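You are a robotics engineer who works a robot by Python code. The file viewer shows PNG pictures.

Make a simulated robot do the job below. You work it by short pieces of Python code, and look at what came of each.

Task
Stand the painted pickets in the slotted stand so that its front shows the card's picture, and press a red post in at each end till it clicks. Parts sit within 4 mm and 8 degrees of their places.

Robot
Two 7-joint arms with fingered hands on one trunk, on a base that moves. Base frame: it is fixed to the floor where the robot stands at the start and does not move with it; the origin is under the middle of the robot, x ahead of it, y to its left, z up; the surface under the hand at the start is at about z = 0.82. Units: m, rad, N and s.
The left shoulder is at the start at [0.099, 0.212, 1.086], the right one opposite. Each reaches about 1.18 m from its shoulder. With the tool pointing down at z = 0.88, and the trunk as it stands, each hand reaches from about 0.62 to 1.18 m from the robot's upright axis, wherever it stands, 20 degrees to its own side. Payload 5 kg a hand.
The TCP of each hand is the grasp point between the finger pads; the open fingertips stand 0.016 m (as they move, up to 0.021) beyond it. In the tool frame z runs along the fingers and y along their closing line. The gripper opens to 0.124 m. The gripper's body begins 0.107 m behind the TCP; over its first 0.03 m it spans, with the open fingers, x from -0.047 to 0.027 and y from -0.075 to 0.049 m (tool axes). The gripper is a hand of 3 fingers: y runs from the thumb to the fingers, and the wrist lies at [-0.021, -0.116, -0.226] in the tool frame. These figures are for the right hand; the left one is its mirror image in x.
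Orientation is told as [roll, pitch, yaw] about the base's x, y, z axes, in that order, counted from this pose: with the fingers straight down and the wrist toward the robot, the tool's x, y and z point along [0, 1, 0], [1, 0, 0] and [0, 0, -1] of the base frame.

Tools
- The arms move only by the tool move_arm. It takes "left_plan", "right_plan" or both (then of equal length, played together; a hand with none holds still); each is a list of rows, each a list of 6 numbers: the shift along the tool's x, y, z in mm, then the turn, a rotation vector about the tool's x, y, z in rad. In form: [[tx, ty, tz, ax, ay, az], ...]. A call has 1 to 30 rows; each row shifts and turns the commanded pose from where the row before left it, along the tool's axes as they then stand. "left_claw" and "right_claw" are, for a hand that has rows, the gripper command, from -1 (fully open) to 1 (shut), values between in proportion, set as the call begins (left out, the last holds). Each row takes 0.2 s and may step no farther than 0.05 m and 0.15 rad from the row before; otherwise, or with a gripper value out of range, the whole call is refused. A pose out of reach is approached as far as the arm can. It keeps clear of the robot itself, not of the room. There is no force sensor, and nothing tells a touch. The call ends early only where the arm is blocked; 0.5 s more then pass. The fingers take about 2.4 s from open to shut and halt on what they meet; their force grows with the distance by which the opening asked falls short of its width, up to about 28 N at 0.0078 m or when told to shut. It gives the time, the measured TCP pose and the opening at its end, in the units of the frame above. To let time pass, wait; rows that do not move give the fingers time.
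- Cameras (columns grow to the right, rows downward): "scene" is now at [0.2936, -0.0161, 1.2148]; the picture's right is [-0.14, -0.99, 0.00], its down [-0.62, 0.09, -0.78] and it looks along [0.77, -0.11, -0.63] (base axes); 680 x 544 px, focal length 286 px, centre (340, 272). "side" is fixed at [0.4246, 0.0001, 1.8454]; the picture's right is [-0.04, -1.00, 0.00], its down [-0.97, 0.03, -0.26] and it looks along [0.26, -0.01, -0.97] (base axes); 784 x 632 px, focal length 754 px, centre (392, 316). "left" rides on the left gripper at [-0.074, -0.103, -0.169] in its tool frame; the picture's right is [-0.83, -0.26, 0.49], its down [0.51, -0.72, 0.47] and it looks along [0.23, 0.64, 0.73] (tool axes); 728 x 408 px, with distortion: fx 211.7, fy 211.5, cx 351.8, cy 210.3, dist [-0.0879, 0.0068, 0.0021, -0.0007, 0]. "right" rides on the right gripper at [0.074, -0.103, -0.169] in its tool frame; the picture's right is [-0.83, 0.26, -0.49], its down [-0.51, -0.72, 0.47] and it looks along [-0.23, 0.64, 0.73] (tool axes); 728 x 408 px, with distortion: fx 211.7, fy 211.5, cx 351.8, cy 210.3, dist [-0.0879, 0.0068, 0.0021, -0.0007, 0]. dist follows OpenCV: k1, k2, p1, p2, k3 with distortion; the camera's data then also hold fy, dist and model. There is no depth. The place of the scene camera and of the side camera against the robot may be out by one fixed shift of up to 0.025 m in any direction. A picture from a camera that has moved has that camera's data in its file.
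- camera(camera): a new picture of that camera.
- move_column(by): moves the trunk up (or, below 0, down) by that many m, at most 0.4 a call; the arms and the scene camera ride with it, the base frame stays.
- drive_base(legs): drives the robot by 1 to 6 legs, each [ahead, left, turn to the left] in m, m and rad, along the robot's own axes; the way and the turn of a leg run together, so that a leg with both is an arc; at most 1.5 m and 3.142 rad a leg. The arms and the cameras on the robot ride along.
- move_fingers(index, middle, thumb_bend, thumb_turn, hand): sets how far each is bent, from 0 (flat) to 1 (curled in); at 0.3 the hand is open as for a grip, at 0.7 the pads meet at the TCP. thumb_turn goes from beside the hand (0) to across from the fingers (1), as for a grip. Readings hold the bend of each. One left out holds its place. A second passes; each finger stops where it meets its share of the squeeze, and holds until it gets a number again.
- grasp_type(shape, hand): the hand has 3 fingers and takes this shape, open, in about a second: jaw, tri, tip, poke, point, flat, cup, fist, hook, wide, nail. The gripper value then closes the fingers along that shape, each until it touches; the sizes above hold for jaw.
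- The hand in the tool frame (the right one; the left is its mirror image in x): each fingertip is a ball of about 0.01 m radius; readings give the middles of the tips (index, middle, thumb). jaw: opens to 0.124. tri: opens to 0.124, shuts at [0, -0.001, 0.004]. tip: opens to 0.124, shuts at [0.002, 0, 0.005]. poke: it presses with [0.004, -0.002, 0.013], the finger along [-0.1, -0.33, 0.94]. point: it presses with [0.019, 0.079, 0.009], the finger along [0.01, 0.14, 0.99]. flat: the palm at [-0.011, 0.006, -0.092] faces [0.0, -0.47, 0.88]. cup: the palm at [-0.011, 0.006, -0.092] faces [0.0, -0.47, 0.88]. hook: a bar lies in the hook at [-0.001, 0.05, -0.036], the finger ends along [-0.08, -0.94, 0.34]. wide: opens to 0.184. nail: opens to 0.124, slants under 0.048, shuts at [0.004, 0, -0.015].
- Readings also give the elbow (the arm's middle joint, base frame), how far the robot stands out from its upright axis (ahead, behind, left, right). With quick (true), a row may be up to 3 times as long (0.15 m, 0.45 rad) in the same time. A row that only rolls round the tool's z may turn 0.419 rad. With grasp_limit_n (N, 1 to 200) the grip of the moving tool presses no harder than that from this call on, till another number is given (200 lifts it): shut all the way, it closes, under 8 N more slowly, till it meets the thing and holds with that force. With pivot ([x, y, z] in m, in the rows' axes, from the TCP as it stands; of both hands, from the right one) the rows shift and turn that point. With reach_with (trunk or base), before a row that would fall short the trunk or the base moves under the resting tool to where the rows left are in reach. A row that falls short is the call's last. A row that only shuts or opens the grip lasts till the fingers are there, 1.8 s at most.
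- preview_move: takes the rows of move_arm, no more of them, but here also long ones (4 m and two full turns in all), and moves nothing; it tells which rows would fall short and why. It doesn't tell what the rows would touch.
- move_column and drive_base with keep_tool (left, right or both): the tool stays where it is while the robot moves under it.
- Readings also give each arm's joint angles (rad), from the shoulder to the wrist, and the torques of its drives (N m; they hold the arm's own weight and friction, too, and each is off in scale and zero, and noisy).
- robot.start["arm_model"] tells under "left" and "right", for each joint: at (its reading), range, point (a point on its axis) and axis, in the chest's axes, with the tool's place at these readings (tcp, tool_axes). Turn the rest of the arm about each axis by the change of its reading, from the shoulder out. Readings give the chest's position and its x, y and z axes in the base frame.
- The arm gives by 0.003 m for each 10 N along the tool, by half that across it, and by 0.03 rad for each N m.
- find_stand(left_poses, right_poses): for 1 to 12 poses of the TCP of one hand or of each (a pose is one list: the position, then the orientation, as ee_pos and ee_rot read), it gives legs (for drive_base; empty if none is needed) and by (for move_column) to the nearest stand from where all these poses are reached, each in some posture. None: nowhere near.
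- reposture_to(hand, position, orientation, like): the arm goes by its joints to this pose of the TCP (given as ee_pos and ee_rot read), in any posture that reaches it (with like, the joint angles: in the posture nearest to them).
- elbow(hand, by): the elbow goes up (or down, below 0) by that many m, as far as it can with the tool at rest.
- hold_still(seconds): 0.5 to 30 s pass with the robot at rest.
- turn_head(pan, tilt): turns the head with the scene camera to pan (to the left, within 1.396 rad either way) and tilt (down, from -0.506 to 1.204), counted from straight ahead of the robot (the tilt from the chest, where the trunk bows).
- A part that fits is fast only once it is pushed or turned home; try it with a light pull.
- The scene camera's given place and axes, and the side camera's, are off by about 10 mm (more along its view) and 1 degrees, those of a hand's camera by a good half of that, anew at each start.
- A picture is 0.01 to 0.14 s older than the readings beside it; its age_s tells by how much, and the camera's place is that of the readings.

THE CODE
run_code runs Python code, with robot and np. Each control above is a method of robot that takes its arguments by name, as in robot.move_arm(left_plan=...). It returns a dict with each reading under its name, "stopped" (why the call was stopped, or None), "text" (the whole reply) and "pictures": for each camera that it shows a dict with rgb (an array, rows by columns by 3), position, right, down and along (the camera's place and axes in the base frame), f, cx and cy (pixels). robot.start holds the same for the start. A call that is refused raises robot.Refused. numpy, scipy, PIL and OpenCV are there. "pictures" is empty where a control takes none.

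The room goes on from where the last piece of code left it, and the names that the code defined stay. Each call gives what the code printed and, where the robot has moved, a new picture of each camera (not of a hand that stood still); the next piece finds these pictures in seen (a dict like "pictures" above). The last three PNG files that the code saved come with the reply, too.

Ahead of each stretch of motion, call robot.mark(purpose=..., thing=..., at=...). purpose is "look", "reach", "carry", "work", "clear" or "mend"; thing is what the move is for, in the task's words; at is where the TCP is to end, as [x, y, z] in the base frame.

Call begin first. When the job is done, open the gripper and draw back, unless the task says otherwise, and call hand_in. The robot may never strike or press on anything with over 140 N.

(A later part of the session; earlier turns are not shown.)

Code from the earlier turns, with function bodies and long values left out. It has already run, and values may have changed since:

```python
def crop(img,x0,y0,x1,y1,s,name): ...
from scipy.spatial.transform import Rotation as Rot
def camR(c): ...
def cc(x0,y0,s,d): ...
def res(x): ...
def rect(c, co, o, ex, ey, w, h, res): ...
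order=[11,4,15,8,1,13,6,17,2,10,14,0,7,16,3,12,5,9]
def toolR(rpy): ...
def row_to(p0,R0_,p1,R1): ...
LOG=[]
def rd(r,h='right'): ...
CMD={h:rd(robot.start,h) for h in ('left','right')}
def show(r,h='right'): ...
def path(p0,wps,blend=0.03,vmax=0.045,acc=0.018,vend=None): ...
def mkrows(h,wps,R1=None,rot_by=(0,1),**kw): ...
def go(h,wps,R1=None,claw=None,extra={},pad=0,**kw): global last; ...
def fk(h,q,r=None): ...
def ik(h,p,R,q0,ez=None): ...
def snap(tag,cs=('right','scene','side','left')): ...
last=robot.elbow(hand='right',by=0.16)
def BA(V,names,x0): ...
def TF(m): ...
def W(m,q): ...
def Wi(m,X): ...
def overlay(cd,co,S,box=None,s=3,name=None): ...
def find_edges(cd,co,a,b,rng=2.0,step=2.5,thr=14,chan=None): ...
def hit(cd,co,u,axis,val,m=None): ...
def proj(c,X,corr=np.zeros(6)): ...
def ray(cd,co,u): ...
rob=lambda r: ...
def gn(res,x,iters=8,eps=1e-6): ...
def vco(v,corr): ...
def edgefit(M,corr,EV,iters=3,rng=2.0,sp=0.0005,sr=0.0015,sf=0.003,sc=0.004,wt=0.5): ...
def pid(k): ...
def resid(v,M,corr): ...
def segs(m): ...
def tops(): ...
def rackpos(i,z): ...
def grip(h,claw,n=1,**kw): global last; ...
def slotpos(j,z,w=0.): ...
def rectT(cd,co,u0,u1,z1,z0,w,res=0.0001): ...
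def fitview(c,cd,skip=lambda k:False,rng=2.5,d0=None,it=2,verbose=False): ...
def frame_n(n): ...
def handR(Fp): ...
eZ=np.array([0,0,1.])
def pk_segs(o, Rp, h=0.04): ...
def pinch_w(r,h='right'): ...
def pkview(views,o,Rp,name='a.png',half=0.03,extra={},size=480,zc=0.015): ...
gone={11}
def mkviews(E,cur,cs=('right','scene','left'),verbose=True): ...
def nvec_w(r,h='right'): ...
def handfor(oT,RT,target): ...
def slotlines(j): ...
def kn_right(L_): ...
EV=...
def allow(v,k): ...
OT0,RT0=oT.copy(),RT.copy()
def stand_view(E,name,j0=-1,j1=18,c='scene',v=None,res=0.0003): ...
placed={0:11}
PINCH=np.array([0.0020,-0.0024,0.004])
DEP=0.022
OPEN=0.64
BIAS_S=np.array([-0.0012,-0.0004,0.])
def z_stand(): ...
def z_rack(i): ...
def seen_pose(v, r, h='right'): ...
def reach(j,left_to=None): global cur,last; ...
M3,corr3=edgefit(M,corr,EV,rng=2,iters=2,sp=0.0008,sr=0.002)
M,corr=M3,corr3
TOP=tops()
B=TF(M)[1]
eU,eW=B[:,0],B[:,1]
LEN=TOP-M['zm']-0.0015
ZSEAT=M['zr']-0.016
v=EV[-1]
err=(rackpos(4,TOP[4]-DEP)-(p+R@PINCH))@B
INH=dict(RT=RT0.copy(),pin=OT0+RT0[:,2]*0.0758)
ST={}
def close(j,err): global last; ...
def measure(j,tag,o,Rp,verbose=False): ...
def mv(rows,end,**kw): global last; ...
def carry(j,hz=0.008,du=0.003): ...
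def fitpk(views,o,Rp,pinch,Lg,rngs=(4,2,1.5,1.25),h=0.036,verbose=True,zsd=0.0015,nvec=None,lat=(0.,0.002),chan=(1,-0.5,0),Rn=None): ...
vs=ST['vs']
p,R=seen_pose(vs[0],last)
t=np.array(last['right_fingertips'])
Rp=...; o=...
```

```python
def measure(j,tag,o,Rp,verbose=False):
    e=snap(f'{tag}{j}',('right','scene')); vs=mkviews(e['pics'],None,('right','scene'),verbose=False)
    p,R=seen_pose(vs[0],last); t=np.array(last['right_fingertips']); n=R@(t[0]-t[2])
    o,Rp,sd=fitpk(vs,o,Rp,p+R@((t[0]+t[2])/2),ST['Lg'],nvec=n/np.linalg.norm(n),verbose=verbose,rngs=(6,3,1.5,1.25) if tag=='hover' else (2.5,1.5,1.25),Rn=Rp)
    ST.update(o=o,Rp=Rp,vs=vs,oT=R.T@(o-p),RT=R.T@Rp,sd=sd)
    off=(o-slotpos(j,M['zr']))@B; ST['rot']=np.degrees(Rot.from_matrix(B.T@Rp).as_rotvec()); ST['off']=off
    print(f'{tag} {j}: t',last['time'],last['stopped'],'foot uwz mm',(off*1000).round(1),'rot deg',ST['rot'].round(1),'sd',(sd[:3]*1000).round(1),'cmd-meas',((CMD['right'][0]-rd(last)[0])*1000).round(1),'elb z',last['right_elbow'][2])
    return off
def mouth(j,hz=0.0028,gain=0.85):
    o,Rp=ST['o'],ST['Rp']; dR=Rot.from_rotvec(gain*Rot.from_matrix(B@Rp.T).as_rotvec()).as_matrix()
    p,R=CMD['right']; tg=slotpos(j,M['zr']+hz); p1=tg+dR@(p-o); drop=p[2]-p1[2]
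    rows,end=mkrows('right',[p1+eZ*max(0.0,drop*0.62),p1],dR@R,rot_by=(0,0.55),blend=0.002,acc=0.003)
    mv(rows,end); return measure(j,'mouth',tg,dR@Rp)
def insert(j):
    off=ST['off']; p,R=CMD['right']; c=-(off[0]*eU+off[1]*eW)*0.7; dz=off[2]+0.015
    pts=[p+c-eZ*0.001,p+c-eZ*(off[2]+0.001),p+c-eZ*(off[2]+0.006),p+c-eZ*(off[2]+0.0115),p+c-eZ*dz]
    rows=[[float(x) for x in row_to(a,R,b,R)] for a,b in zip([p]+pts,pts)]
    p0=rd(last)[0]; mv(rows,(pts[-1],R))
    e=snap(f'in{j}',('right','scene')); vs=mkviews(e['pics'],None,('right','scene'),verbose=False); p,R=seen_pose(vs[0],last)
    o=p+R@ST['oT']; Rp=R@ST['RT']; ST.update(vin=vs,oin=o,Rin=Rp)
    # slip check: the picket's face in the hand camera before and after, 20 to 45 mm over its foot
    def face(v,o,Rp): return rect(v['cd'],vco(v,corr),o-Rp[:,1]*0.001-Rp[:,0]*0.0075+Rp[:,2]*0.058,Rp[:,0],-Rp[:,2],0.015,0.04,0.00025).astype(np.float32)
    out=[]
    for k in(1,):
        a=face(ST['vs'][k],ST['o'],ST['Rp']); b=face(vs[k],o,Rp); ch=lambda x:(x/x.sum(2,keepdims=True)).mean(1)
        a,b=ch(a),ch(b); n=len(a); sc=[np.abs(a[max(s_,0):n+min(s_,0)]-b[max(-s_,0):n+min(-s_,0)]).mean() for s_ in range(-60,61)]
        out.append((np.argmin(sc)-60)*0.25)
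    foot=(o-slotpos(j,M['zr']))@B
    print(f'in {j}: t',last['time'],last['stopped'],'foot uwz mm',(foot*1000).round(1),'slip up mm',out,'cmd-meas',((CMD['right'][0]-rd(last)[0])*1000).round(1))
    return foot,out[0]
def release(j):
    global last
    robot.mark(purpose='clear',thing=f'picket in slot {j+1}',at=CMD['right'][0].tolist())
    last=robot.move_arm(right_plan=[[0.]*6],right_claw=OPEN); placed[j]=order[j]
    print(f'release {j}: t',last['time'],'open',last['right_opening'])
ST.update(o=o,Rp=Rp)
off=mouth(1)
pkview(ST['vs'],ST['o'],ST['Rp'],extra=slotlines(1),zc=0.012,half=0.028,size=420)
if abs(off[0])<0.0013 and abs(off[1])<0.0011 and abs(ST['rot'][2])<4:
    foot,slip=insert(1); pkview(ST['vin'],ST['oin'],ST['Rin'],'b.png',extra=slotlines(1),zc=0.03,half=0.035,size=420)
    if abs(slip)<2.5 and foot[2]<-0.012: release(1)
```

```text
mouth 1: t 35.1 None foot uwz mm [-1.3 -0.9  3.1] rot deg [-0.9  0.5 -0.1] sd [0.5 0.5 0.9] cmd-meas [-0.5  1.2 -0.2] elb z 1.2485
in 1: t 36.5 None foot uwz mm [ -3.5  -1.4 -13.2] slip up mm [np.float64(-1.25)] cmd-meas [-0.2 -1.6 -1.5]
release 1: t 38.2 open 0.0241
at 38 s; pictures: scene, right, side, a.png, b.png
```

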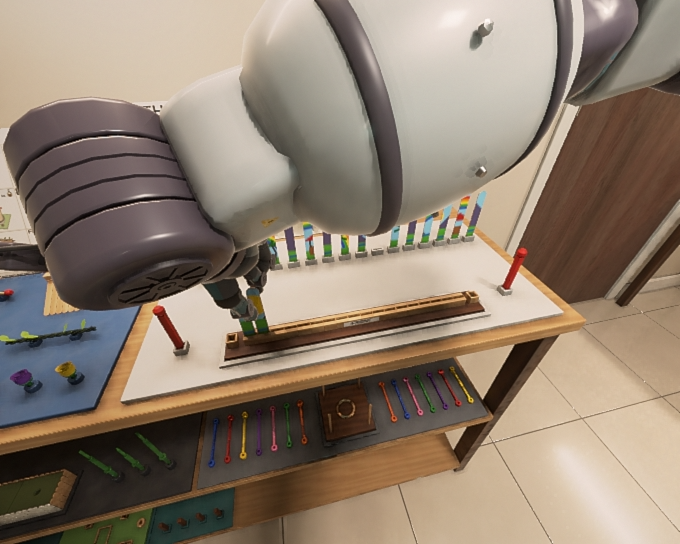

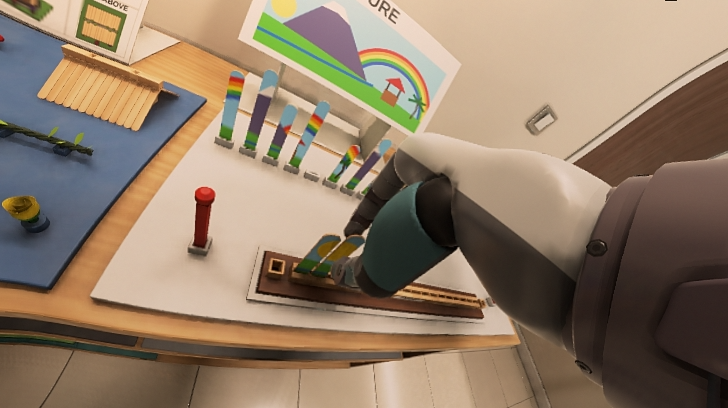

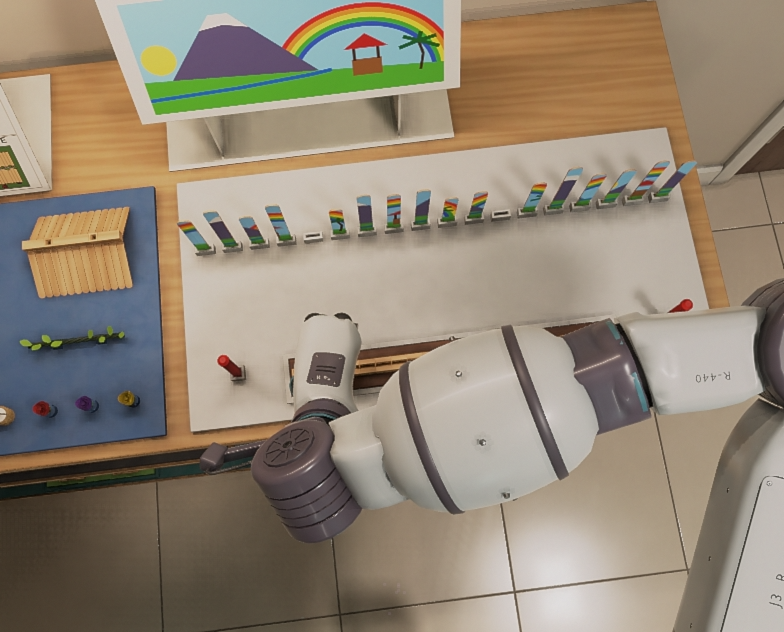

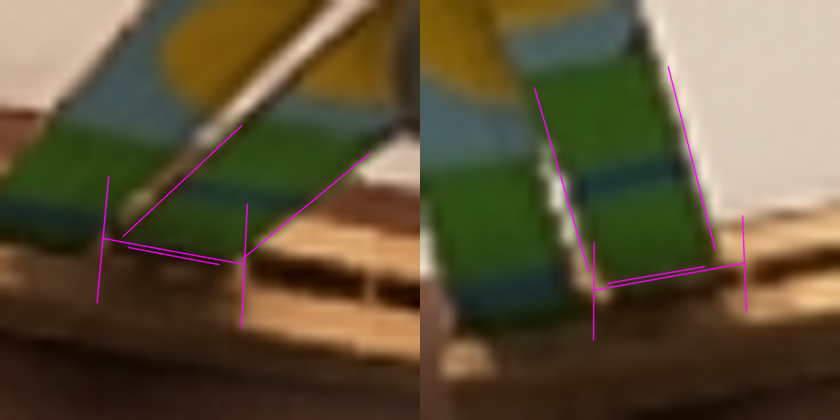

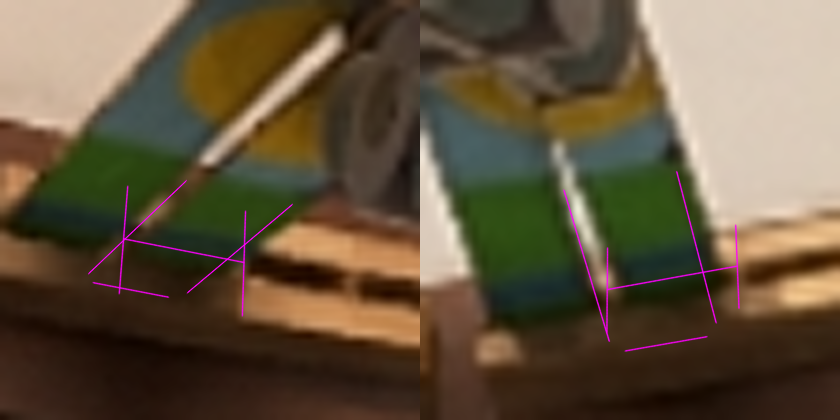

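```python
tagd={L_['tag']:L_ for L_ in LOG}
for a in ['hover0','mouth0','in0','rel0','hover1','mouth1','in1']:
    r=tagd[a]['r']; p,R,_=fk('right',r['right_joint angles'],r); p2,R2=rd(r); c=tagd[a]['pics']['right']
    print(a,np.array(r['right_joint angles']),np.array(r['right_joint torques']),'fk-read',((p-p2)*1000).round(1),'cam in tool',(R2.T@(c['position']-p2)*1000).round(1),'chest',r['chest position'],np.array(r['chest axes'])[0],r['robot x, y, heading'])
q=np.array(tagd['mouth1']['r']['right_joint angles']); p0=fk('right',q)[0]
print(np.array([(fk('right',q+1e-3*np.eye(7)[k])[0]-p0)@B*1000 for k in range(7)]))
```

```text
hover0 [ 2.573  0.293 -1.714  2.194 -1.946  1.759 -1.033] [33.1  -0.44 17.48 -5.52 -1.17  0.68 -0.1 ] fk-read [-0.2  0.8 -0.5] cam in tool [  72.5 -102.1 -167.6] chest [0.0826, 0.0008, 1.0965] [ 0.8066  0.     -0.5911] [-0.0016, 0.003, -0.002]
mouth0 [ 2.567  0.295 -1.717  2.199 -1.95   1.759 -1.028] [33.1  -0.84 17.08 -5.49 -1.4   0.76 -0.07] fk-read [-1.   1.2 -0.5] cam in tool [  73.1 -102.  -168.2] chest [0.0823, 0.0009, 1.0965] [ 0.8068  0.     -0.5908] [-0.0016, 0.003, -0.002]
in0 [ 2.55   0.291 -1.738  2.204 -1.976  1.754 -1.016] [33.37  0.09 16.83 -5.04 -1.06  0.71 -0.12] fk-read [-2.2  1.4 -0.8] cam in tool [  72.7 -103.3 -170. ] chest [0.0824, 0.0009, 1.0965] [ 0.8067  0.     -0.5909] [-0.0016, 0.003, -0.002]
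rel0 [ 2.546  0.288 -1.749  2.208 -1.981  1.749 -1.004] [34.2  -0.78 17.16 -5.5  -1.25  0.72 -0.03] fk-read [ 0.3 -1.2  1. ] cam in tool [  73.4 -101.8 -168.2] chest [0.0825, -0.0008, 1.1005] [ 0.8081  0.     -0.5891] [-0.0016, 0.003, -0.002]
hover1 [ 2.578  0.363 -1.709  2.239 -1.96   1.752 -1.066] [33.14 -0.32 17.19 -5.73 -1.25  0.72 -0.06] fk-read [ 0.1 -0.5 -0.8] cam in tool [  75.  -103.3 -169.5] chest [0.0823, -0.0007, 1.0967] [ 0.8069  0.     -0.5907] [-0.0016, 0.003, -0.002]
mouth1 [ 2.578  0.37  -1.719  2.267 -2.004  1.716 -1.073] [32.85 -0.22 16.52 -5.71 -1.44  0.64 -0.16] fk-read [ 0.   1.9 -1.6] cam in tool [  74.7 -103.  -169.3] chest [0.0825, 0.0001, 1.0948] [ 0.8063 -0.0001 -0.5915] [-0.0016, 0.003, -0.002]
in1 [ 2.557  0.365 -1.742  2.274 -2.035  1.714 -1.056] [32.77 -1.77 17.   -4.94 -1.29  0.61 -0.06] fk-read [-0.5 -1.2 -2. ] cam in tool [  72.3 -102.5 -167.8] chest [0.0825, -0.0001, 1.0948] [ 0.8063  0.     -0.5915] [-0.0016, 0.003, -0.002]
[[ 0.0107  0.1327  0.4956]
 [ 0.4322  0.2276  0.1027]
 [-0.2874 -0.0249  0.4234]
 [-0.005  -0.4377 -0.1405]
 [ 0.0709 -0.2016 -0.138 ]
 [ 0.2421  0.0483  0.0545]
 [-0.0375  0.0262  0.0156]]
at 38 s; pictures: none, as the robot has not moved
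```

```python
cm={'hover0':[-1.43,-1.14,1.36],'mouth0':[-1.13,-.63,-.21],'in0':[-2.71,.09,-1.41],'rel0':[-.6,-.72,-.9],'hover1':[-1.3,.8,.4],'mouth1':[-.5,1.2,-.2],'in1':[-.2,-1.6,-1.5]}
for a in cm:
    L_=tagd[a]; v=fitview('right',L_['pics']['right'],lambda k:pid(k) in gone or pid(k)>=7); r=L_['r']
    cd=v['cd']; Rc=camR(cd); d=v['d']; dR=Rc@Rot.from_rotvec(d[3:]).as_matrix()@Rc.T
    # pose from the camera's own reported place and a fixed mount
    c0=tagd['above11b']; pr,Rr=rd(c0['r']); mt=Rr.T@(c0['pics']['right']['position']-pr); mR=Rr.T@camR(c0['pics']['right'])
    Rcam=Rc@mR.T; pcam=cd['position']-Rcam@mt
    pc=cd['position']+Rc@corr['right'][:3]; ps=pc+Rc@d[:3]+dR@(pcam-pc); Rs=dR@Rcam
    p,R=rd(r); cmd=p+np.array(cm[a])/1000
    print(a,'read-cmd',((p-cmd)@B*1000).round(1),'campose-cmd',((pcam-cmd)@B*1000).round(1),'seen-cmd',((ps-cmd)@B*1000).round(1),'rot cam-read',(Rot.from_matrix(Rcam@R.T).as_rotvec()@B*1000).round(1),'seen-read',(Rot.from_matrix(Rs@R.T).as_rotvec()@B*1000).round(1),cd['age_s'])
```

```text
hover0 read-cmd [-1.   1.5 -1.4] campose-cmd [ 0.4  2.5 -3.2] seen-cmd [ 0.6  2.4 -1. ] rot cam-read [-1.6  2.7  3. ] seen-read [2.  0.8 2.7] 0.107
mouth0 read-cmd [-0.5  1.2  0.2] campose-cmd [ 0.7  2.7 -0.6] seen-cmd [0.4 2.  0.5] rot cam-read [2.1 1.5 1.1] seen-read [ 2.5 -0.6  2.2] 0.122
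in0 read-cmd [0.3 2.7 1.4] campose-cmd [1.4 2.2 1.9] seen-cmd [0.7 2.2 2.8] rot cam-read [-0.3  1.7 -0.1] seen-read [0.6 0.3 1. ] 0.103
rel0 read-cmd [-0.7  0.7  0.9] campose-cmd [0.7 2.  0.1] seen-cmd [0.3 2.2 1.5] rot cam-read [ 0.5 -0.1 -0.8] seen-read [ 1.6 -1.6 -0.5] 0.115
hover1 read-cmd [ 0.9  1.2 -0.4] campose-cmd [-0.   1.7 -0.2] seen-cmd [1.2 3.3 0.6] rot cam-read [0.9 0.6 0.2] seen-read [ 3.2 -2.6  0.8] 0.102
mouth1 read-cmd [1.2 0.4 0.2] campose-cmd [ 0.1  1.  -0.2] seen-cmd [0.1 2.8 0.9] rot cam-read [-0.8  3.4  1.5] seen-read [1.7 1.5 2.9] 0.1
in1 read-cmd [-1.6  0.3  1.5] campose-cmd [-0.2  1.2 -0.1] seen-cmd [-0.4  2.1  1.5] rot cam-read [0.4 2.6 2.7] seen-read [2.4 1.7 2.8] 0.114
at 38 s; pictures: none, as the robot has not moved
```

```python
ms=[];mr=[]
for L_ in LOG:
    if L_['tag']=='above11': continue
    p,R=rd(L_['r']); c=L_['pics']['right']; ms.append(R.T@(c['position']-p)); mr.append(R.T@camR(c))
MT=np.mean(ms,0); MR=Rot.from_matrix(mr).mean().as_matrix(); print(MT,np.std(ms,0),len(ms))
def seen_pose(v,r=None,h='right'):
    cd=v['cd']; Rc=camR(cd); d=v['d']; dR=Rc@Rot.from_rotvec(d[3:]).as_matrix()@Rc.T
    Rcam=Rc@MR.T; pcam=cd['position']-Rcam@MT; pc=cd['position']+Rc@corr[h][:3]
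    return pc+Rc@d[:3]+dR@(pcam-pc),dR@Rcam
# index tip against the hand camera, as a check of the mount
v=EV[4]; p,R=seen_pose(v); print(proj(v['cd'],p+R@np.array([0.0008,0.025,0.0053]),vco(v,corr)),(353.6,229.8))
HIST=[]
for tag,j,Lg_ in [('hover0',0,0.0758),('mouth0',0,0.0758),('hover1',1,0.082),('mouth1',1,0.082)]:
    L_=tagd[tag]; vs=mkviews(L_['pics'],None,('right','scene'),verbose=False); p,R=seen_pose(vs[0]); RT=RT0; oT=INH['pin']-RT[:,2]*Lg_
    o,Rp,sd=fitpk(vs,p+R@oT,R@RT,p+R@np.array([0.002,-0.0015,0.0042]),Lg_,rngs=(5,2.5,1.5,1.25))
    oT=R.T@(o-p);RT=R.T@Rp; pin=oT+RT[:,2]*((0.0042-oT[2])/RT[2,2]); HIST.append((pin,RT))
    print(tag,((o-slotpos(j,M['zr']))@B*1000).round(1),'pin',(pin*1000).round(1),'n',RT[:,1],'up',RT[:,2])
for tag,i,c_ in [('pre11',11,[-.59,.17,-.62]),('pre11b',11,[-1.14,.76,-.62]),('pre1',4,[-1.4,-.6,.3])]:
    L_=tagd[tag]; v=fitview('right',L_['pics']['right'],lambda k:pid(k) in(i,i+1,i+2,i+3)); p,R=seen_pose(v); cmd=rd(L_['r'])[0]+np.array(c_)/1000
    print(tag,'seen-cmd',((p-cmd)@B*1000).round(1),'picket in tool',(R.T@(rackpos(i,TOP[i]-DEP)-p)*1000).round(1))
```

```text
[ 0.0734 -0.1026 -0.1691] [0.0009 0.0006 0.0008] 16
[[352.9917 229.8455]] (353.6, 229.8)
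  edges [('right', [(10, -0.03), (3, 0.76), (10, -0.15)]), ('scene', [(10, -0.04), (8, -0.0), (10, 0.07)])] dil [0.17 0.06] pinch in picket [ 1.4  0.6 75.1] Lg 75.8
hover0 [-0.9  0.6  7.7] pin [ 3.2 -2.4  4.2] n [0.2748 0.9532 0.1263] up [ 0.0059  0.1296 -0.9915]
  edges [('right', [(9, -0.17), (10, -0.34), (8, 0.13)]), ('scene', [(10, -0.02), (9, 0.22), (10, -0.1)])] dil [ 0.51 -0.13] pinch in picket [ 0.9  0.1 75.1] Lg 75.8
mouth0 [-0.4 -1.   3.8] pin [ 2.8 -2.   4.2] n [0.331  0.9338 0.1361] up [-0.0004  0.1443 -0.9895]
  edges [('right', [(9, 0.02), (7, 0.48), (10, -0.24)]), ('scene', [(10, -0.01), (8, -0.29), (10, 0.15)])] dil [-0.06  0.09] pinch in picket [ 0.8  0.7 82.3] Lg 82.0
hover1 [5.9 0.6 8.6] pin [ 2.7 -2.3  4.2] n [0.2442 0.9609 0.1304] up [ 0.0165  0.1303 -0.9913]
  edges [('right', [(9, -0.15), (7, -0.25), (10, 0.07)]), ('scene', [(9, 0.06), (4, 0.11), (10, -0.04)])] dil [ 0.4  -0.25] pinch in picket [ 0.4 -0.1 82.9] Lg 82.0
mouth1 [-1.  -0.6  2.5] pin [ 2.4 -1.5  4.2] n [0.3023 0.9423 0.1441] up [ 0.0141  0.1467 -0.9891]
pre11 seen-cmd [-0.2 -0.6  0.7] picket in tool [1.  0.4 4.7]
pre11b seen-cmd [ 0.7 -0.1  0. ] picket in tool [ 2.6 -4.2  4.4]
pre1 seen-cmd [ 0.5  1.3 -0.2] picket in tool [ 1.4 -3.1  3.2]
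at 38 s; pictures: none, as the robot has not moved
```

```python
def mkRT(n,up):
    n=np.array(n,float);n/=np.linalg.norm(n);up=np.array(up,float);up-=n*(n@up);up/=np.linalg.norm(up);return np.c_[np.cross(n,up),n,up]
INH=dict(RT=mkRT([0.26,0.957,0.128],[0.005,0.13,-0.991]),pin=np.array([0.0023,-0.0023,0.0042]))
RG=B@mkRT([0.255,0.96,0.12],[0.0,0.125,-0.992]).T
BIAS_R=-B@np.array([0.0004,0.0005,0.]); BIAS_S=-B@np.array([0.0005,0.0022,0.0003])
TIPC=np.array([0.002,-0.002,0.0042])
def measure(j,tag,o=None,Rp=None,verbose=False):
    e=snap(f'{tag}{j}',('right','scene')); vs=mkviews(e['pics'],None,('right','scene'),verbose=False); p,R=seen_pose(vs[0])
    if tag=='hover':
        RT=INH['RT']; oT=INH['pin']-RT[:,2]*ST['Lg']
        o,Rp,sd=fitpk(vs,p+R@oT,R@RT,p+R@TIPC,ST['Lg'],verbose=True,rngs=(5,2.5,1.5,1.25),lat=(0.0003,0.002))
        ST.update(oT=R.T@(o-p),RT=R.T@Rp,sd=sd); extra=f"sd {(sd[:3]*1000).round(1)} n {ST['RT'][:,1].round(3)}"
    else:
        o,Rp=p+R@ST['oT'],R@ST['RT']; o2,Rp2,sd=fitpk(vs,o,Rp,p+R@TIPC,ST['Lg'],verbose=False,rngs=(2,1.5,1.25),lat=(0.0003,0.002))
        ST['dfit']=(o2-o)@B; extra=f"refit differs {(ST['dfit']*1000).round(1)}"
    off=(o-slotpos(j,M['zr']))@B; ST.update(o=o,Rp=Rp,vs=vs,off=off,rot=np.degrees(Rot.from_matrix(B.T@Rp).as_rotvec()))
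    print(f'{tag} {j}: t',last['time'],last['stopped'],'foot uwz mm',(off*1000).round(1),'rot deg',ST['rot'].round(1),extra,'seen-cmd',((p-CMD['right'][0])@B*1000).round(1),'elb z',last['right_elbow'][2])
    return off
def finish(j):
    off=mouth(j)
    if not(abs(off[0])<0.0016 and abs(off[1])<0.0014 and np.abs(ST['dfit'][:2]).max()<0.002 and off[2]>0.0005):
        print('CHECK at mouth'); pkview(ST['vs'],ST['o'],ST['Rp'],'b.png',extra=slotlines(j),zc=0.012,half=0.028,size=420); return False
    foot,slip=insert(j)
    if abs(slip)<2.5 and foot[2]<-0.012: release(j); return True
    print('CHECK in slot'); pkview(ST['vin'],ST['oin'],ST['Rin'],'b.png',extra=slotlines(j),zc=0.03,half=0.035,size=420); return False
def cycle(j,pic=True):
    err,v=reach(j)
    if last['stopped'] or np.abs(err).max()>0.004: print('CHECK at rack'); return False
    close(j,err); off=carry(j,hz=0.012,du=0.002)
    good=last['stopped'] is None and abs(off[0]-0.002)<0.005 and abs(off[1])<0.005 and abs(off[2]-0.012)<0.003 and np.abs(ST['rot']).max()<8 and len(ST['info'])==2 and all(c[1][1][0]>=3 and c[1][0][0]+c[1][2][0]>=8 for c in ST['info'])
    if pic or not good: pkview(ST['vs'],ST['o'],ST['Rp'],extra=slotlines(j),zc=0.012,half=0.028,size=400)
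    if not good: print('CHECK at hover'); return False
    return finish(j)
print(cycle(2))
```

```text
reach 2: t 41.8 None picket-pinch uwz mm [0.2 1.7 0.1] cmd-meas [-1.1  1.  -0.1] view d [ 1.3  1.3 -0.5 -1.8 -0.7 -1.8] elbow [0.3524, -0.6135, 1.1511] open 0.0237
close 2: t 43.7 None tips [[3.4, 5.2, 5.6], [-0.5, -9.2, 3.0]] dist 15.1
  edges [('right', [(9, 0.06), (10, 0.32), (9, -0.4)]), ('scene', [(10, -0.06), (8, -0.24), (10, 0.14)])] dil [-0.17  0.04] pinch in picket [ 0.7  0.6 94.3] Lg 95.2
hover 2: t 47.8 None foot uwz mm [ 1.8 -0.5 14. ] rot deg [-0.2 -0.  -3.7] sd [0.5 0.4 0.8] n [0.196 0.971 0.14 ] seen-cmd [0.7 2.4 1.3] elb z 1.253
mouth 2: t 49.0 None foot uwz mm [-1.6 -0.8  3.2] rot deg [-0.2 -0.1 -0.8] refit differs [ 0.2 -0.3 -0.9] seen-cmd [-1.1  1.8  1.7] elb z 1.246
CHECK at mouth
False
at 49 s; pictures: scene, right, side, a.png, b.png
```

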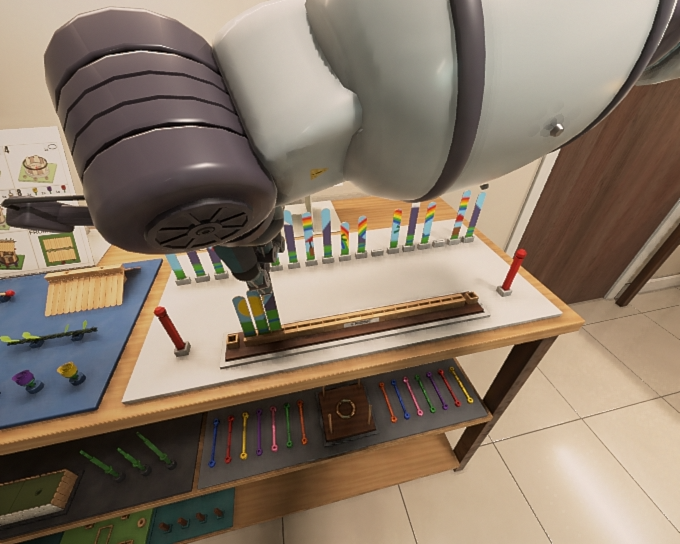

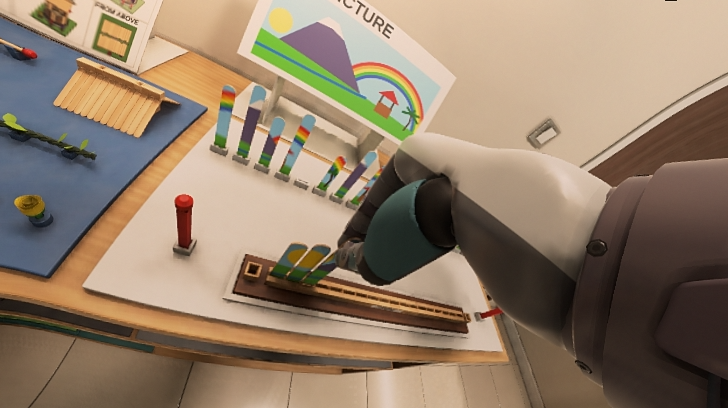

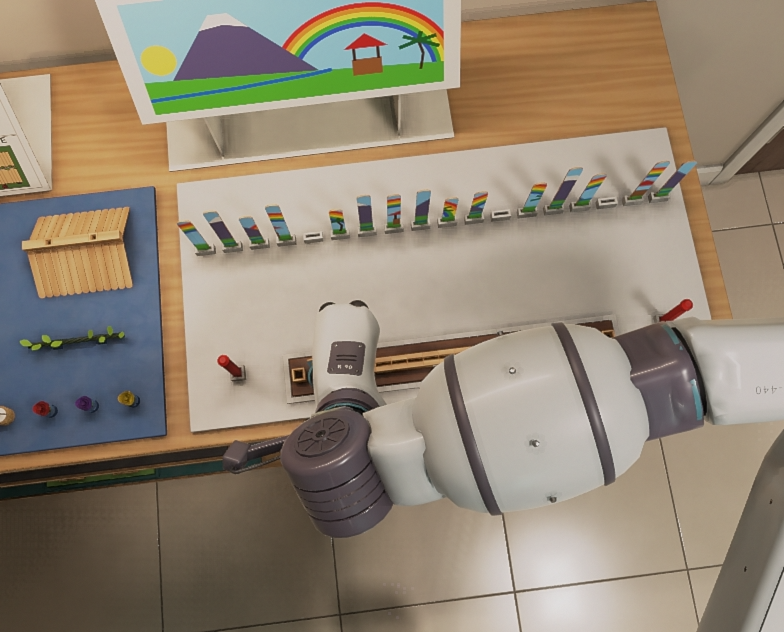

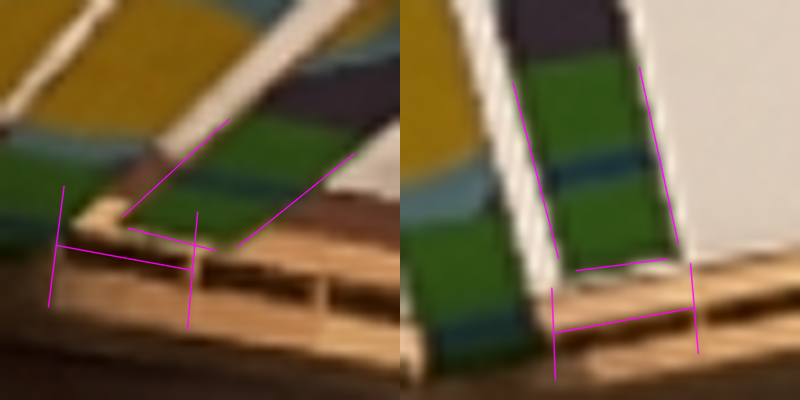

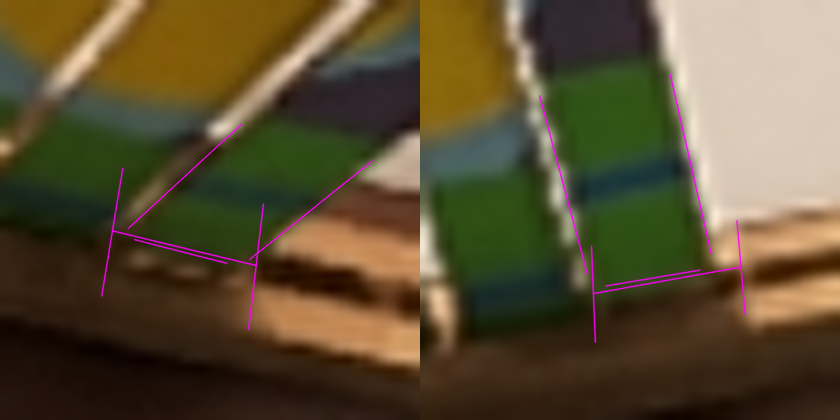

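```python
FF=np.array([0.001,0.0005])
def mouth(j,hz=0.003,gain=0.8):
    o,Rp=ST['o'],ST['Rp']; dR=Rot.from_rotvec(gain*Rot.from_matrix(B@Rp.T).as_rotvec()).as_matrix()
    p,R=CMD['right']; tg=slotpos(j,M['zr']+hz)+FF[0]*eU+FF[1]*eW; p1=tg+dR@(p-o); drop=p[2]-p1[2]
    rows,end=mkrows('right',[p1+eZ*max(0.0,drop*0.55),p1],dR@R,rot_by=(0,0.55),blend=0.002,acc=0.003)
    mv(rows,end); return measure(j,'mouth')
def insert(j):
    off=ST['off']; p,R=CMD['right']; c=-(off[0]*eU+off[1]*eW)*0.9; dz=off[2]+0.0155
    pts=[p+c-eZ*0.0008,p+c-eZ*(off[2]+0.0005),p+c-eZ*(off[2]+0.006),p+c-eZ*(off[2]+0.012),p+c-eZ*dz]
    rows=[[float(x) for x in row_to(a,R,b,R)] for a,b in zip([p]+pts,pts)]
    mv(rows,(pts[-1],R))
    e=snap(f'in{j}',('right','scene')); vs=mkviews(e['pics'],None,('right','scene'),verbose=False); p,R=seen_pose(vs[0])
    o=p+R@ST['oT']; Rp=R@ST['RT']; ST.update(vin=vs,oin=o,Rin=Rp)
    def face(v,o,Rp): return rect(v['cd'],vco(v,corr),o-Rp[:,1]*0.001-Rp[:,0]*0.006+Rp[:,2]*0.058,Rp[:,0],-Rp[:,2],0.012,0.04,0.00025).astype(np.float32)
    a=face(ST['vs'][1],ST['o'],ST['Rp']); b=face(vs[1],o,Rp); ch=lambda x:(x/x.sum(2,keepdims=True)).mean(1)
    a,b=ch(a),ch(b); n=len(a); sc=[np.abs(a[max(s_,0):n+min(s_,0)]-b[max(-s_,0):n+min(-s_,0)]).mean() for s_ in range(-70,71)]
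    slip=float((np.argmin(sc)-70)*0.25); foot=(o-slotpos(j,M['zr']))@B
    print(f'in {j}: t',last['time'],last['stopped'],'foot uwz mm',(foot*1000).round(1),'slip up mm',slip,'seen-cmd',((p-CMD['right'][0])@B*1000).round(1))
    return foot,slip
def finish(j,skip=False):
    off=ST['off'] if skip else mouth(j)
    if not(abs(off[0])<0.0023 and abs(off[1])<0.002 and np.abs(ST['dfit'][:2]).max()<0.002 and off[2]>0.001):
        print('CHECK at mouth'); pkview(ST['vs'],ST['o'],ST['Rp'],'b.png',extra=slotlines(j),zc=0.012,half=0.028,size=420); return False
    foot,slip=insert(j)
    if abs(slip)<2.6 and foot[2]<-0.012: release(j); return True
    print('CHECK in slot'); pkview(ST['vin'],ST['oin'],ST['Rin'],'b.png',extra=slotlines(j),zc=0.03,half=0.035,size=420); return False
ok=finish(2,True)
if ok: print(cycle(3))
```

```text
in 2: t 50.2 None foot uwz mm [  0.9   0.1 -14.7] slip up mm 0.75 seen-cmd [0.  2.  2.5]
release 2: t 52.1 open 0.0229
reach 3: t 54.8 None picket-pinch uwz mm [-1.   1.2 -0.6] cmd-meas [-0.1  1.8 -1. ] view d [-0.7  0.4 -1.1 -2.1 -0.5 -1.7] elbow [0.4939, -0.4592, 1.2015] open 0.0223
close 3: t 56.6 None tips [[4.0, 7.1, 4.4], [-0.8, -7.8, 3.0]] dist 15.7
  edges [('right', [(8, 0.11), (9, 0.24), (9, -0.36)]), ('scene', [(10, -0.07), (8, -0.07), (10, 0.12)])] dil [-0.2  -0.01] pinch in picket [  0.5   0.5 107.2] Lg 108.6
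hover 3: t 59.4 None foot uwz mm [ 0.7 -0.2 14. ] rot deg [-0.1  0.2 -2.2] sd [0.5 0.4 0.8] n [0.226 0.965 0.135] seen-cmd [-0.2  2.4  0.9] elb z 1.2569
mouth 3: t 60.7 None foot uwz mm [ 0.8 -0.3  3.4] rot deg [-0.2  0.2 -0.2] refit differs [-0.5 -0.9 -1.8] seen-cmd [-0.2  1.9  1.3] elb z 1.2459
in 3: t 62.0 None foot uwz mm [ -0.6  -0.4 -14.9] slip up mm 0.5 seen-cmd [-0.9  1.4  1.9]
release 3: t 63.7 open 0.0233
True
at 64 s; pictures: scene, right, side, a.png
```

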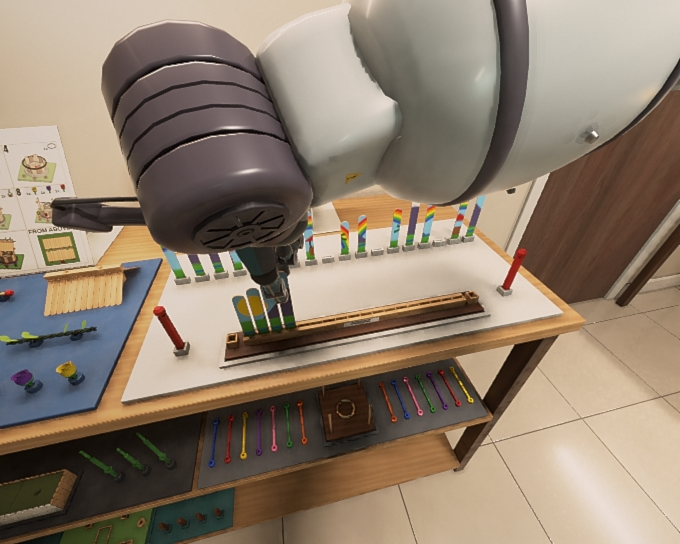

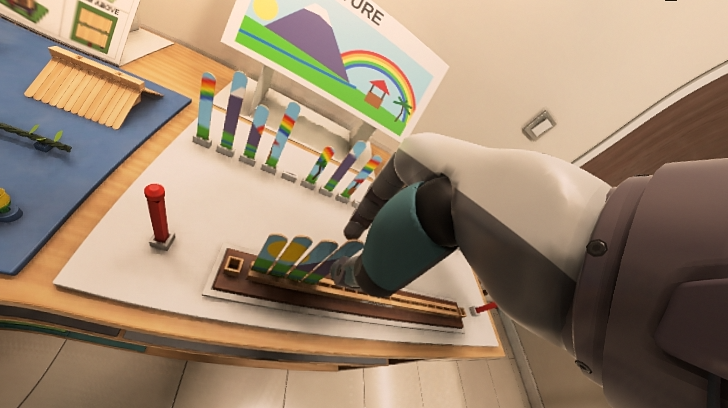

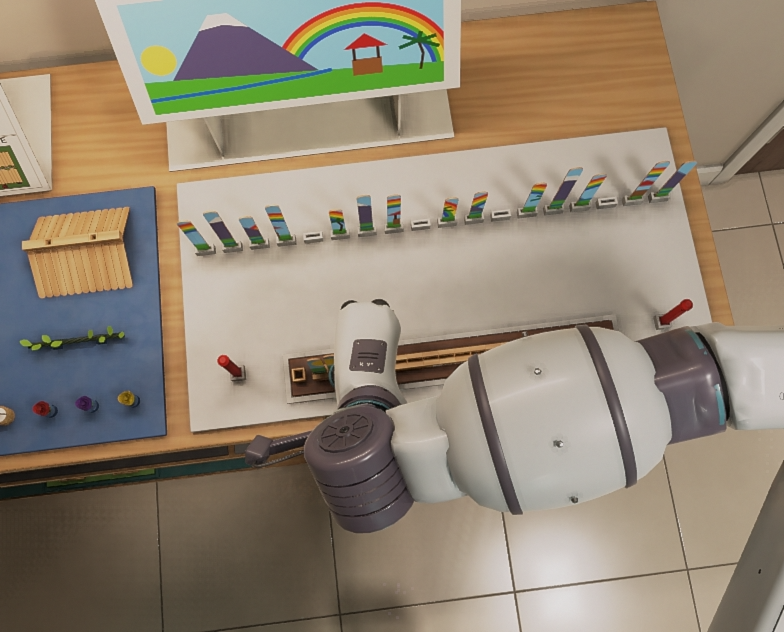

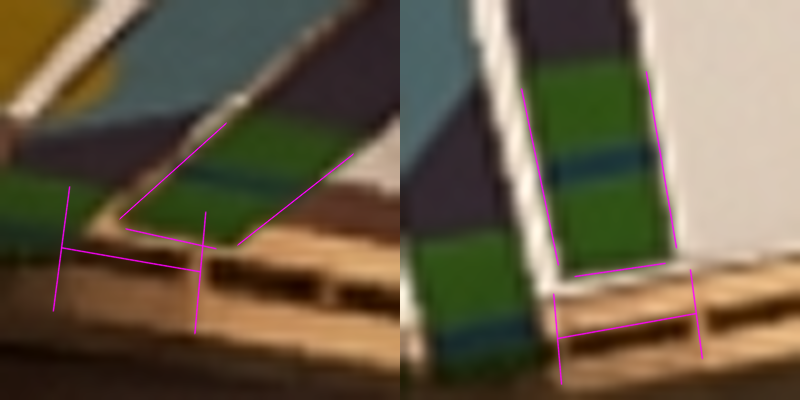

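```python
INH['RT']=mkRT([0.23,0.964,0.133],[0.005,0.135,-0.991]); RG=B@mkRT([0.24,0.963,0.125],[0.0,0.13,-0.992]).T
BIAS_R=-B@np.array([0.0004,0.0,0.]); LEN=TOP-M['zm']-0.0025; FF=np.array([0.0007,0.0005])
for j in (4,5):
    ok=cycle(j)
    if not ok: break
print(ok)
```

```text
reach 4: t 66.4 None picket-pinch uwz mm [ 0.6  0.3 -0.2] cmd-meas [ 1.3 -0.3 -0.9] view d [ 0.1 -0.1  1.  -0.8 -0.1 -1.5] elbow [0.5573, -0.22, 1.2196] open 0.0228
close 4: t 67.7 None tips [[2.6, 6.8, 5.1], [-0.4, -9.2, 2.9]] dist 16.4
  edges [('right', [(8, 0.14), (7, 0.33), (7, -0.32)]), ('scene', [(10, -0.02), (7, -0.26), (10, 0.16)])] dil [-0.18 -0.05] pinch in picket [  0.2   0.4 119.5] Lg 119.8
hover 4: t 71.0 None foot uwz mm [-0.1 -0.5 13.5] rot deg [-0.1  0.2 -0.6] sd [0.5 0.4 0.9] n [0.219 0.965 0.142] seen-cmd [-1.4  2.1  1.5] elb z 1.2576
mouth 4: t 72.1 None foot uwz mm [ 1.  -0.2  3.2] rot deg [-0.1  0.2 -0.1] refit differs [-0.5 -1.   0.3] seen-cmd [-0.7  1.6  1.6] elb z 1.2516
in 4: t 73.4 None foot uwz mm [  0.4  -0.2 -15.1] slip up mm 0.0 seen-cmd [-0.5  1.4  2. ]
release 4: t 75.1 open 0.0224
reach 5: t 78.2 None picket-pinch uwz mm [ 0.4 -0.1 -0.3] cmd-meas [-1.  -2.2  0.3] view d [ 0.4 -0.2  0.1 -2.4 -0.8 -1.7] elbow [0.3916, -0.5841, 1.1656] open 0.0224
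close 5: t 79.7 None tips [[4.0, 5.0, 5.3], [0.7, -10.6, 3.3]] dist 16.1
  edges [('right', [(8, 0.1), (5, 0.75), (7, -0.25)]), ('scene', [(9, 0.0), (7, -0.22), (9, 0.13)])] dil [-0.14 -0.01] pinch in picket [  0.1   0.2 123.6] Lg 123.3
hover 5: t 83.4 None foot uwz mm [ 0.7 -0.6 12.7] rot deg [0.  0.8 0.4] sd [0.6 0.4 0.9] n [0.238 0.962 0.135] seen-cmd [0.5 1.6 1.2] elb z 1.2528
mouth 5: t 84.4 None foot uwz mm [0.4 1.7 2.9] rot deg [ 0.3  0.2 -0.1] refit differs [-0.7 -0.7  0.9] seen-cmd [0.2 2.1 1.1] elb z 1.2521
in 5: t 85.9 None foot uwz mm [ -0.5   0.1 -15. ] slip up mm 0.0 seen-cmd [-0.2  2.   1.6]
release 5: t 87.7 open 0.0198
True
at 88 s; pictures: scene, right, side, a.png
```

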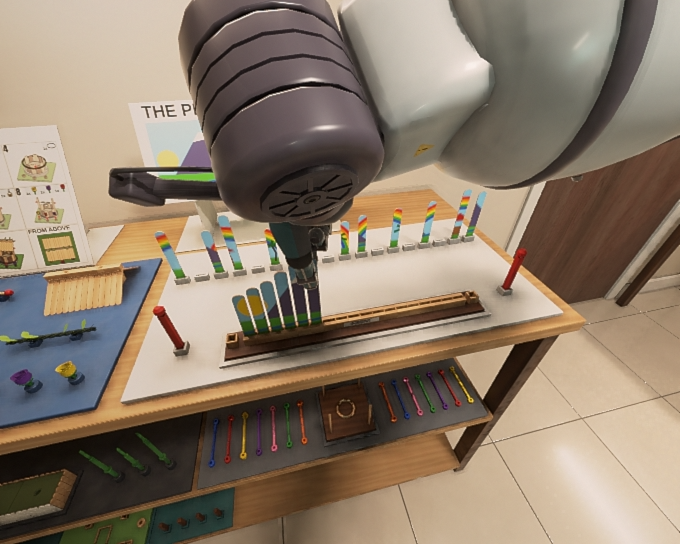

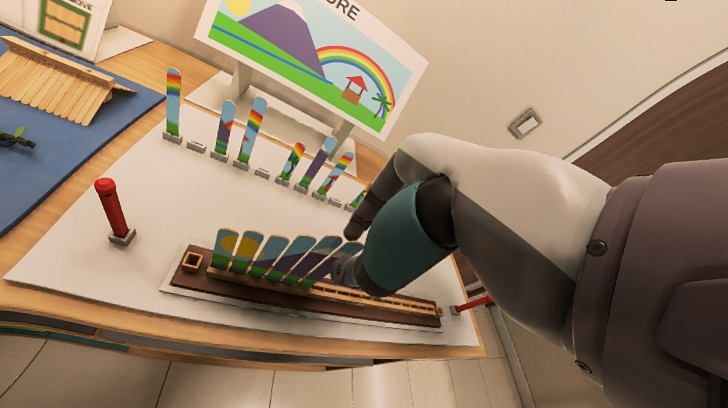

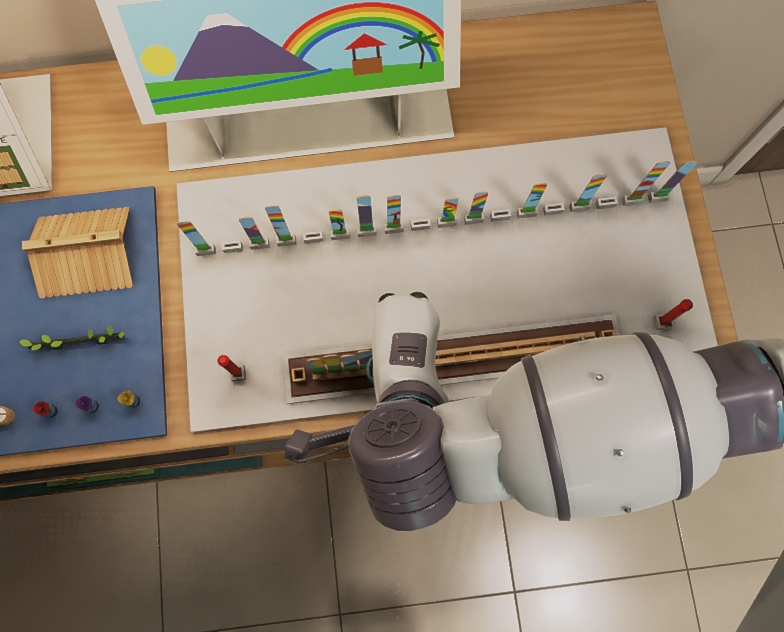

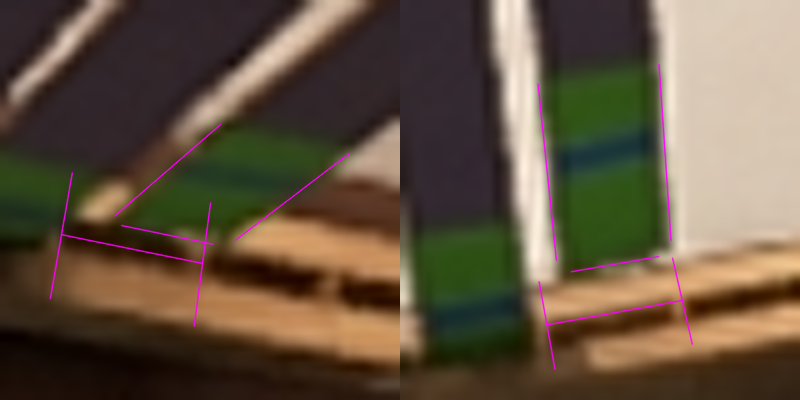

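```python
FF=np.array([0.0003,0.0002]); BIAS_S=-B@np.array([-0.0003,0.0017,0.001])
for j in (6,7,8):
    ok=cycle(j)
    if not ok: break
print(ok)
```

```text
reach 6: t 90.1 None picket-pinch uwz mm [ 0.5 -2.2 -1.2] cmd-meas [-2.  -0.4 -2.1] view d [-0.1 -0.1  0.9  0.5  0.1 -0.8] elbow [0.5237, -0.3962, 1.2088] open 0.0198
close 6: t 92.0 None tips [[3.3, 4.5, 4.6], [-0.7, -9.5, 4.1]] dist 14.6
  edges [('right', [(8, 0.1), (9, 0.24), (7, -0.24)]), ('scene', [(9, -0.06), (8, -0.13), (9, 0.15)])] dil [-0.23  0.04] pinch in picket [  0.4   0.3 114.2] Lg 114.1
hover 6: t 94.9 None foot uwz mm [ 1.4  1.2 13. ] rot deg [ 0.2 -0.2 -0.3] sd [0.6 0.4 0.9] n [0.224 0.965 0.134] seen-cmd [-1.2  2.5  2.1] elb z 1.2384
mouth 6: t 95.9 None foot uwz mm [1.7 0.2 3.7] rot deg [ 0.2 -0.2 -0.3] refit differs [-1.8 -1.8 -0.3] seen-cmd [-0.2  2.1  2.7] elb z 1.2391
in 6: t 97.3 None foot uwz mm [ -0.1   0.1 -15.4] slip up mm 1.25 seen-cmd [-0.6  2.1  2.8]
release 6: t 99.0 open 0.0217
reach 7: t 102.4 None picket-pinch uwz mm [-0.1  1.3 -1. ] cmd-meas [ 0.8  0.7 -0.5] view d [ 1.1  0.1 -0.5 -2.3  0.6 -1.7] elbow [0.3146, -0.6367, 1.1398] open 0.0214
close 7: t 104.3 None tips [[5.5, 4.8, 5.0], [-0.4, -10.1, 3.4]] dist 16.1
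  edges [('right', [(9, -0.01), (0, None), (8, -0.04)]), ('scene', [(9, -0.01), (8, -0.02), (9, 0.01)])] dil [ 0.05 -0.03] pinch in picket [ -0.3   0.2 101.7] Lg 101.9
hover 7: t 108.4 None foot uwz mm [ 0.9 -3.4 11.7] rot deg [-0.6  0.6  0.3] sd [0.8 0.5 0.9] n [0.234 0.961 0.146] seen-cmd [-1.1 -0.5  0.4] elb z 1.2288
CHECK at hover
False
at 108 s; pictures: scene, right, side, a.png
```

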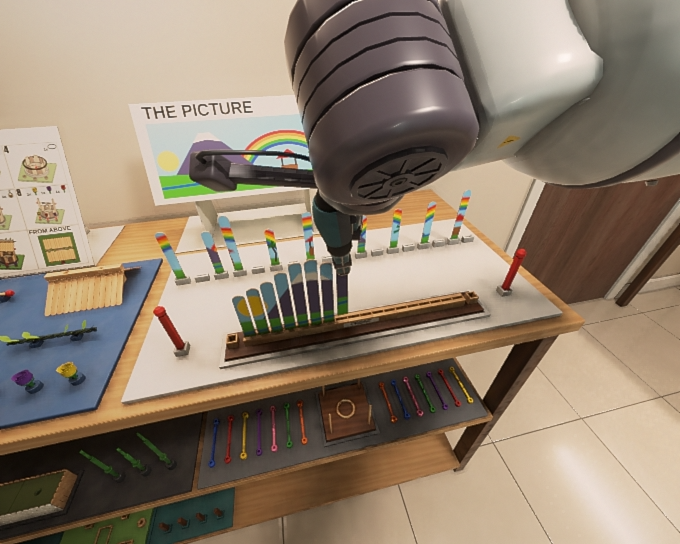

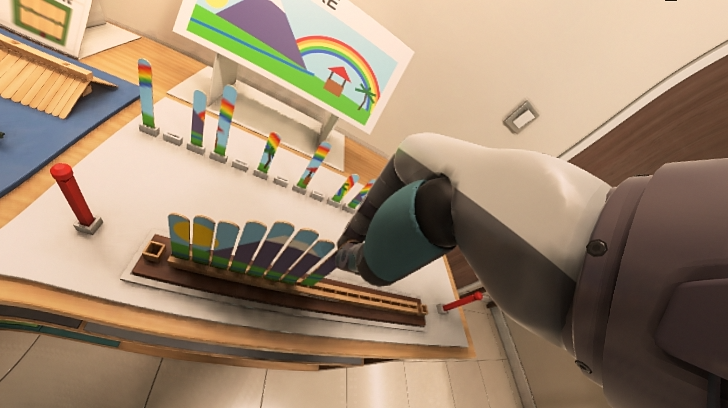

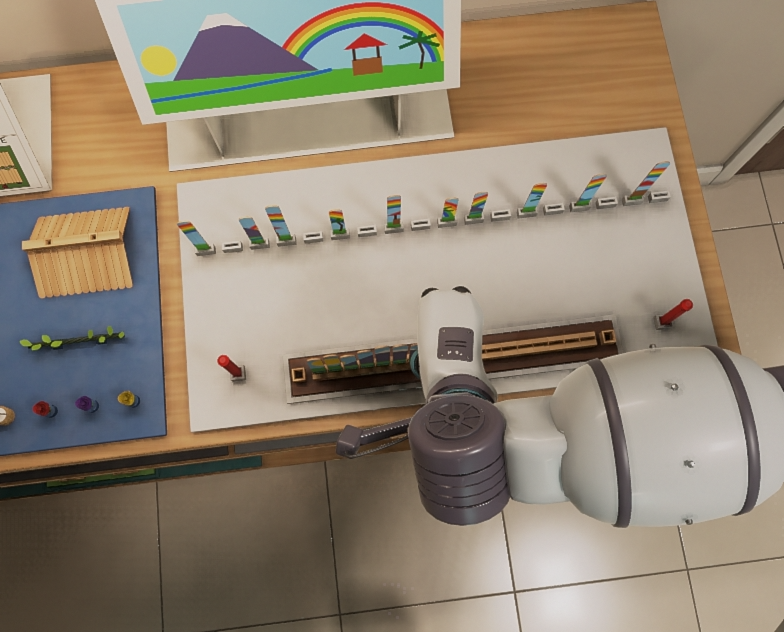

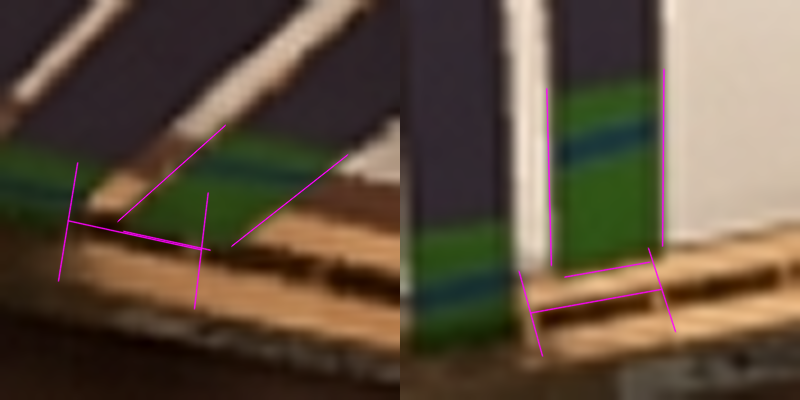

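```python
src_dz=0.0148
def insert(j):
    off=ST['off']; p,R=CMD['right']; c=-(off[0]*eU+off[1]*eW)*0.85; dz=off[2]+src_dz
    pts=[p+c-eZ*0.0008,p+c-eZ*(off[2]+0.0005),p+c-eZ*(off[2]+0.006),p+c-eZ*(off[2]+0.0115),p+c-eZ*dz]
    rows=[[float(x) for x in row_to(a,R,b,R)] for a,b in zip([p]+pts,pts)]
    mv(rows,(pts[-1],R))
    e=snap(f'in{j}',('right','scene')); vs=mkviews(e['pics'],None,('right','scene'),verbose=False); p,R=seen_pose(vs[0])
    o=p+R@ST['oT']; Rp=R@ST['RT']; ST.update(vin=vs,oin=o,Rin=Rp)
    def face(v,o,Rp): return rect(v['cd'],vco(v,corr),o-Rp[:,1]*0.001-Rp[:,0]*0.006+Rp[:,2]*0.058,Rp[:,0],-Rp[:,2],0.012,0.04,0.00025).astype(np.float32)
    a=face(ST['vs'][1],ST['o'],ST['Rp']); b=face(vs[1],o,Rp); ch=lambda x:(x/x.sum(2,keepdims=True)).mean(1)
    a,b=ch(a),ch(b); n=len(a); sc=[np.abs(a[max(s_,0):n+min(s_,0)]-b[max(-s_,0):n+min(-s_,0)]).mean() for s_ in range(-70,71)]
    slip=float((np.argmin(sc)-70)*0.25); foot=(o-slotpos(j,M['zr']))@B
    print(f'in {j}: t',last['time'],last['stopped'],'foot uwz mm',(foot*1000).round(1),'slip up mm',slip,'seen-cmd',((p-CMD['right'][0])@B*1000).round(1))
    return foot,slip
FF=np.array([0.0,-0.0003])
off=mouth(7); pkview(ST['vs'],ST['o'],ST['Rp'],'b.png',extra=slotlines(7),zc=0.008,half=0.022,size=420)
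print([ (v['d']*1000).round(1) for v in ST['vs']])
```

```text
mouth 7: t 109.4 None foot uwz mm [0.  1.1 4.6] rot deg [-0.2  0.5  0.3] refit differs [ 0.8 -0.3  0.5] seen-cmd [-0.4  1.1  2. ] elb z 1.2258
[array([-1.1, -0.2,  0.5,  2.6,  0. ,  0.4]), array([-0. , -0. ,  0.2,  0. , -0.3,  0. ])]
at 109 s; pictures: scene, right, side, b.png
```

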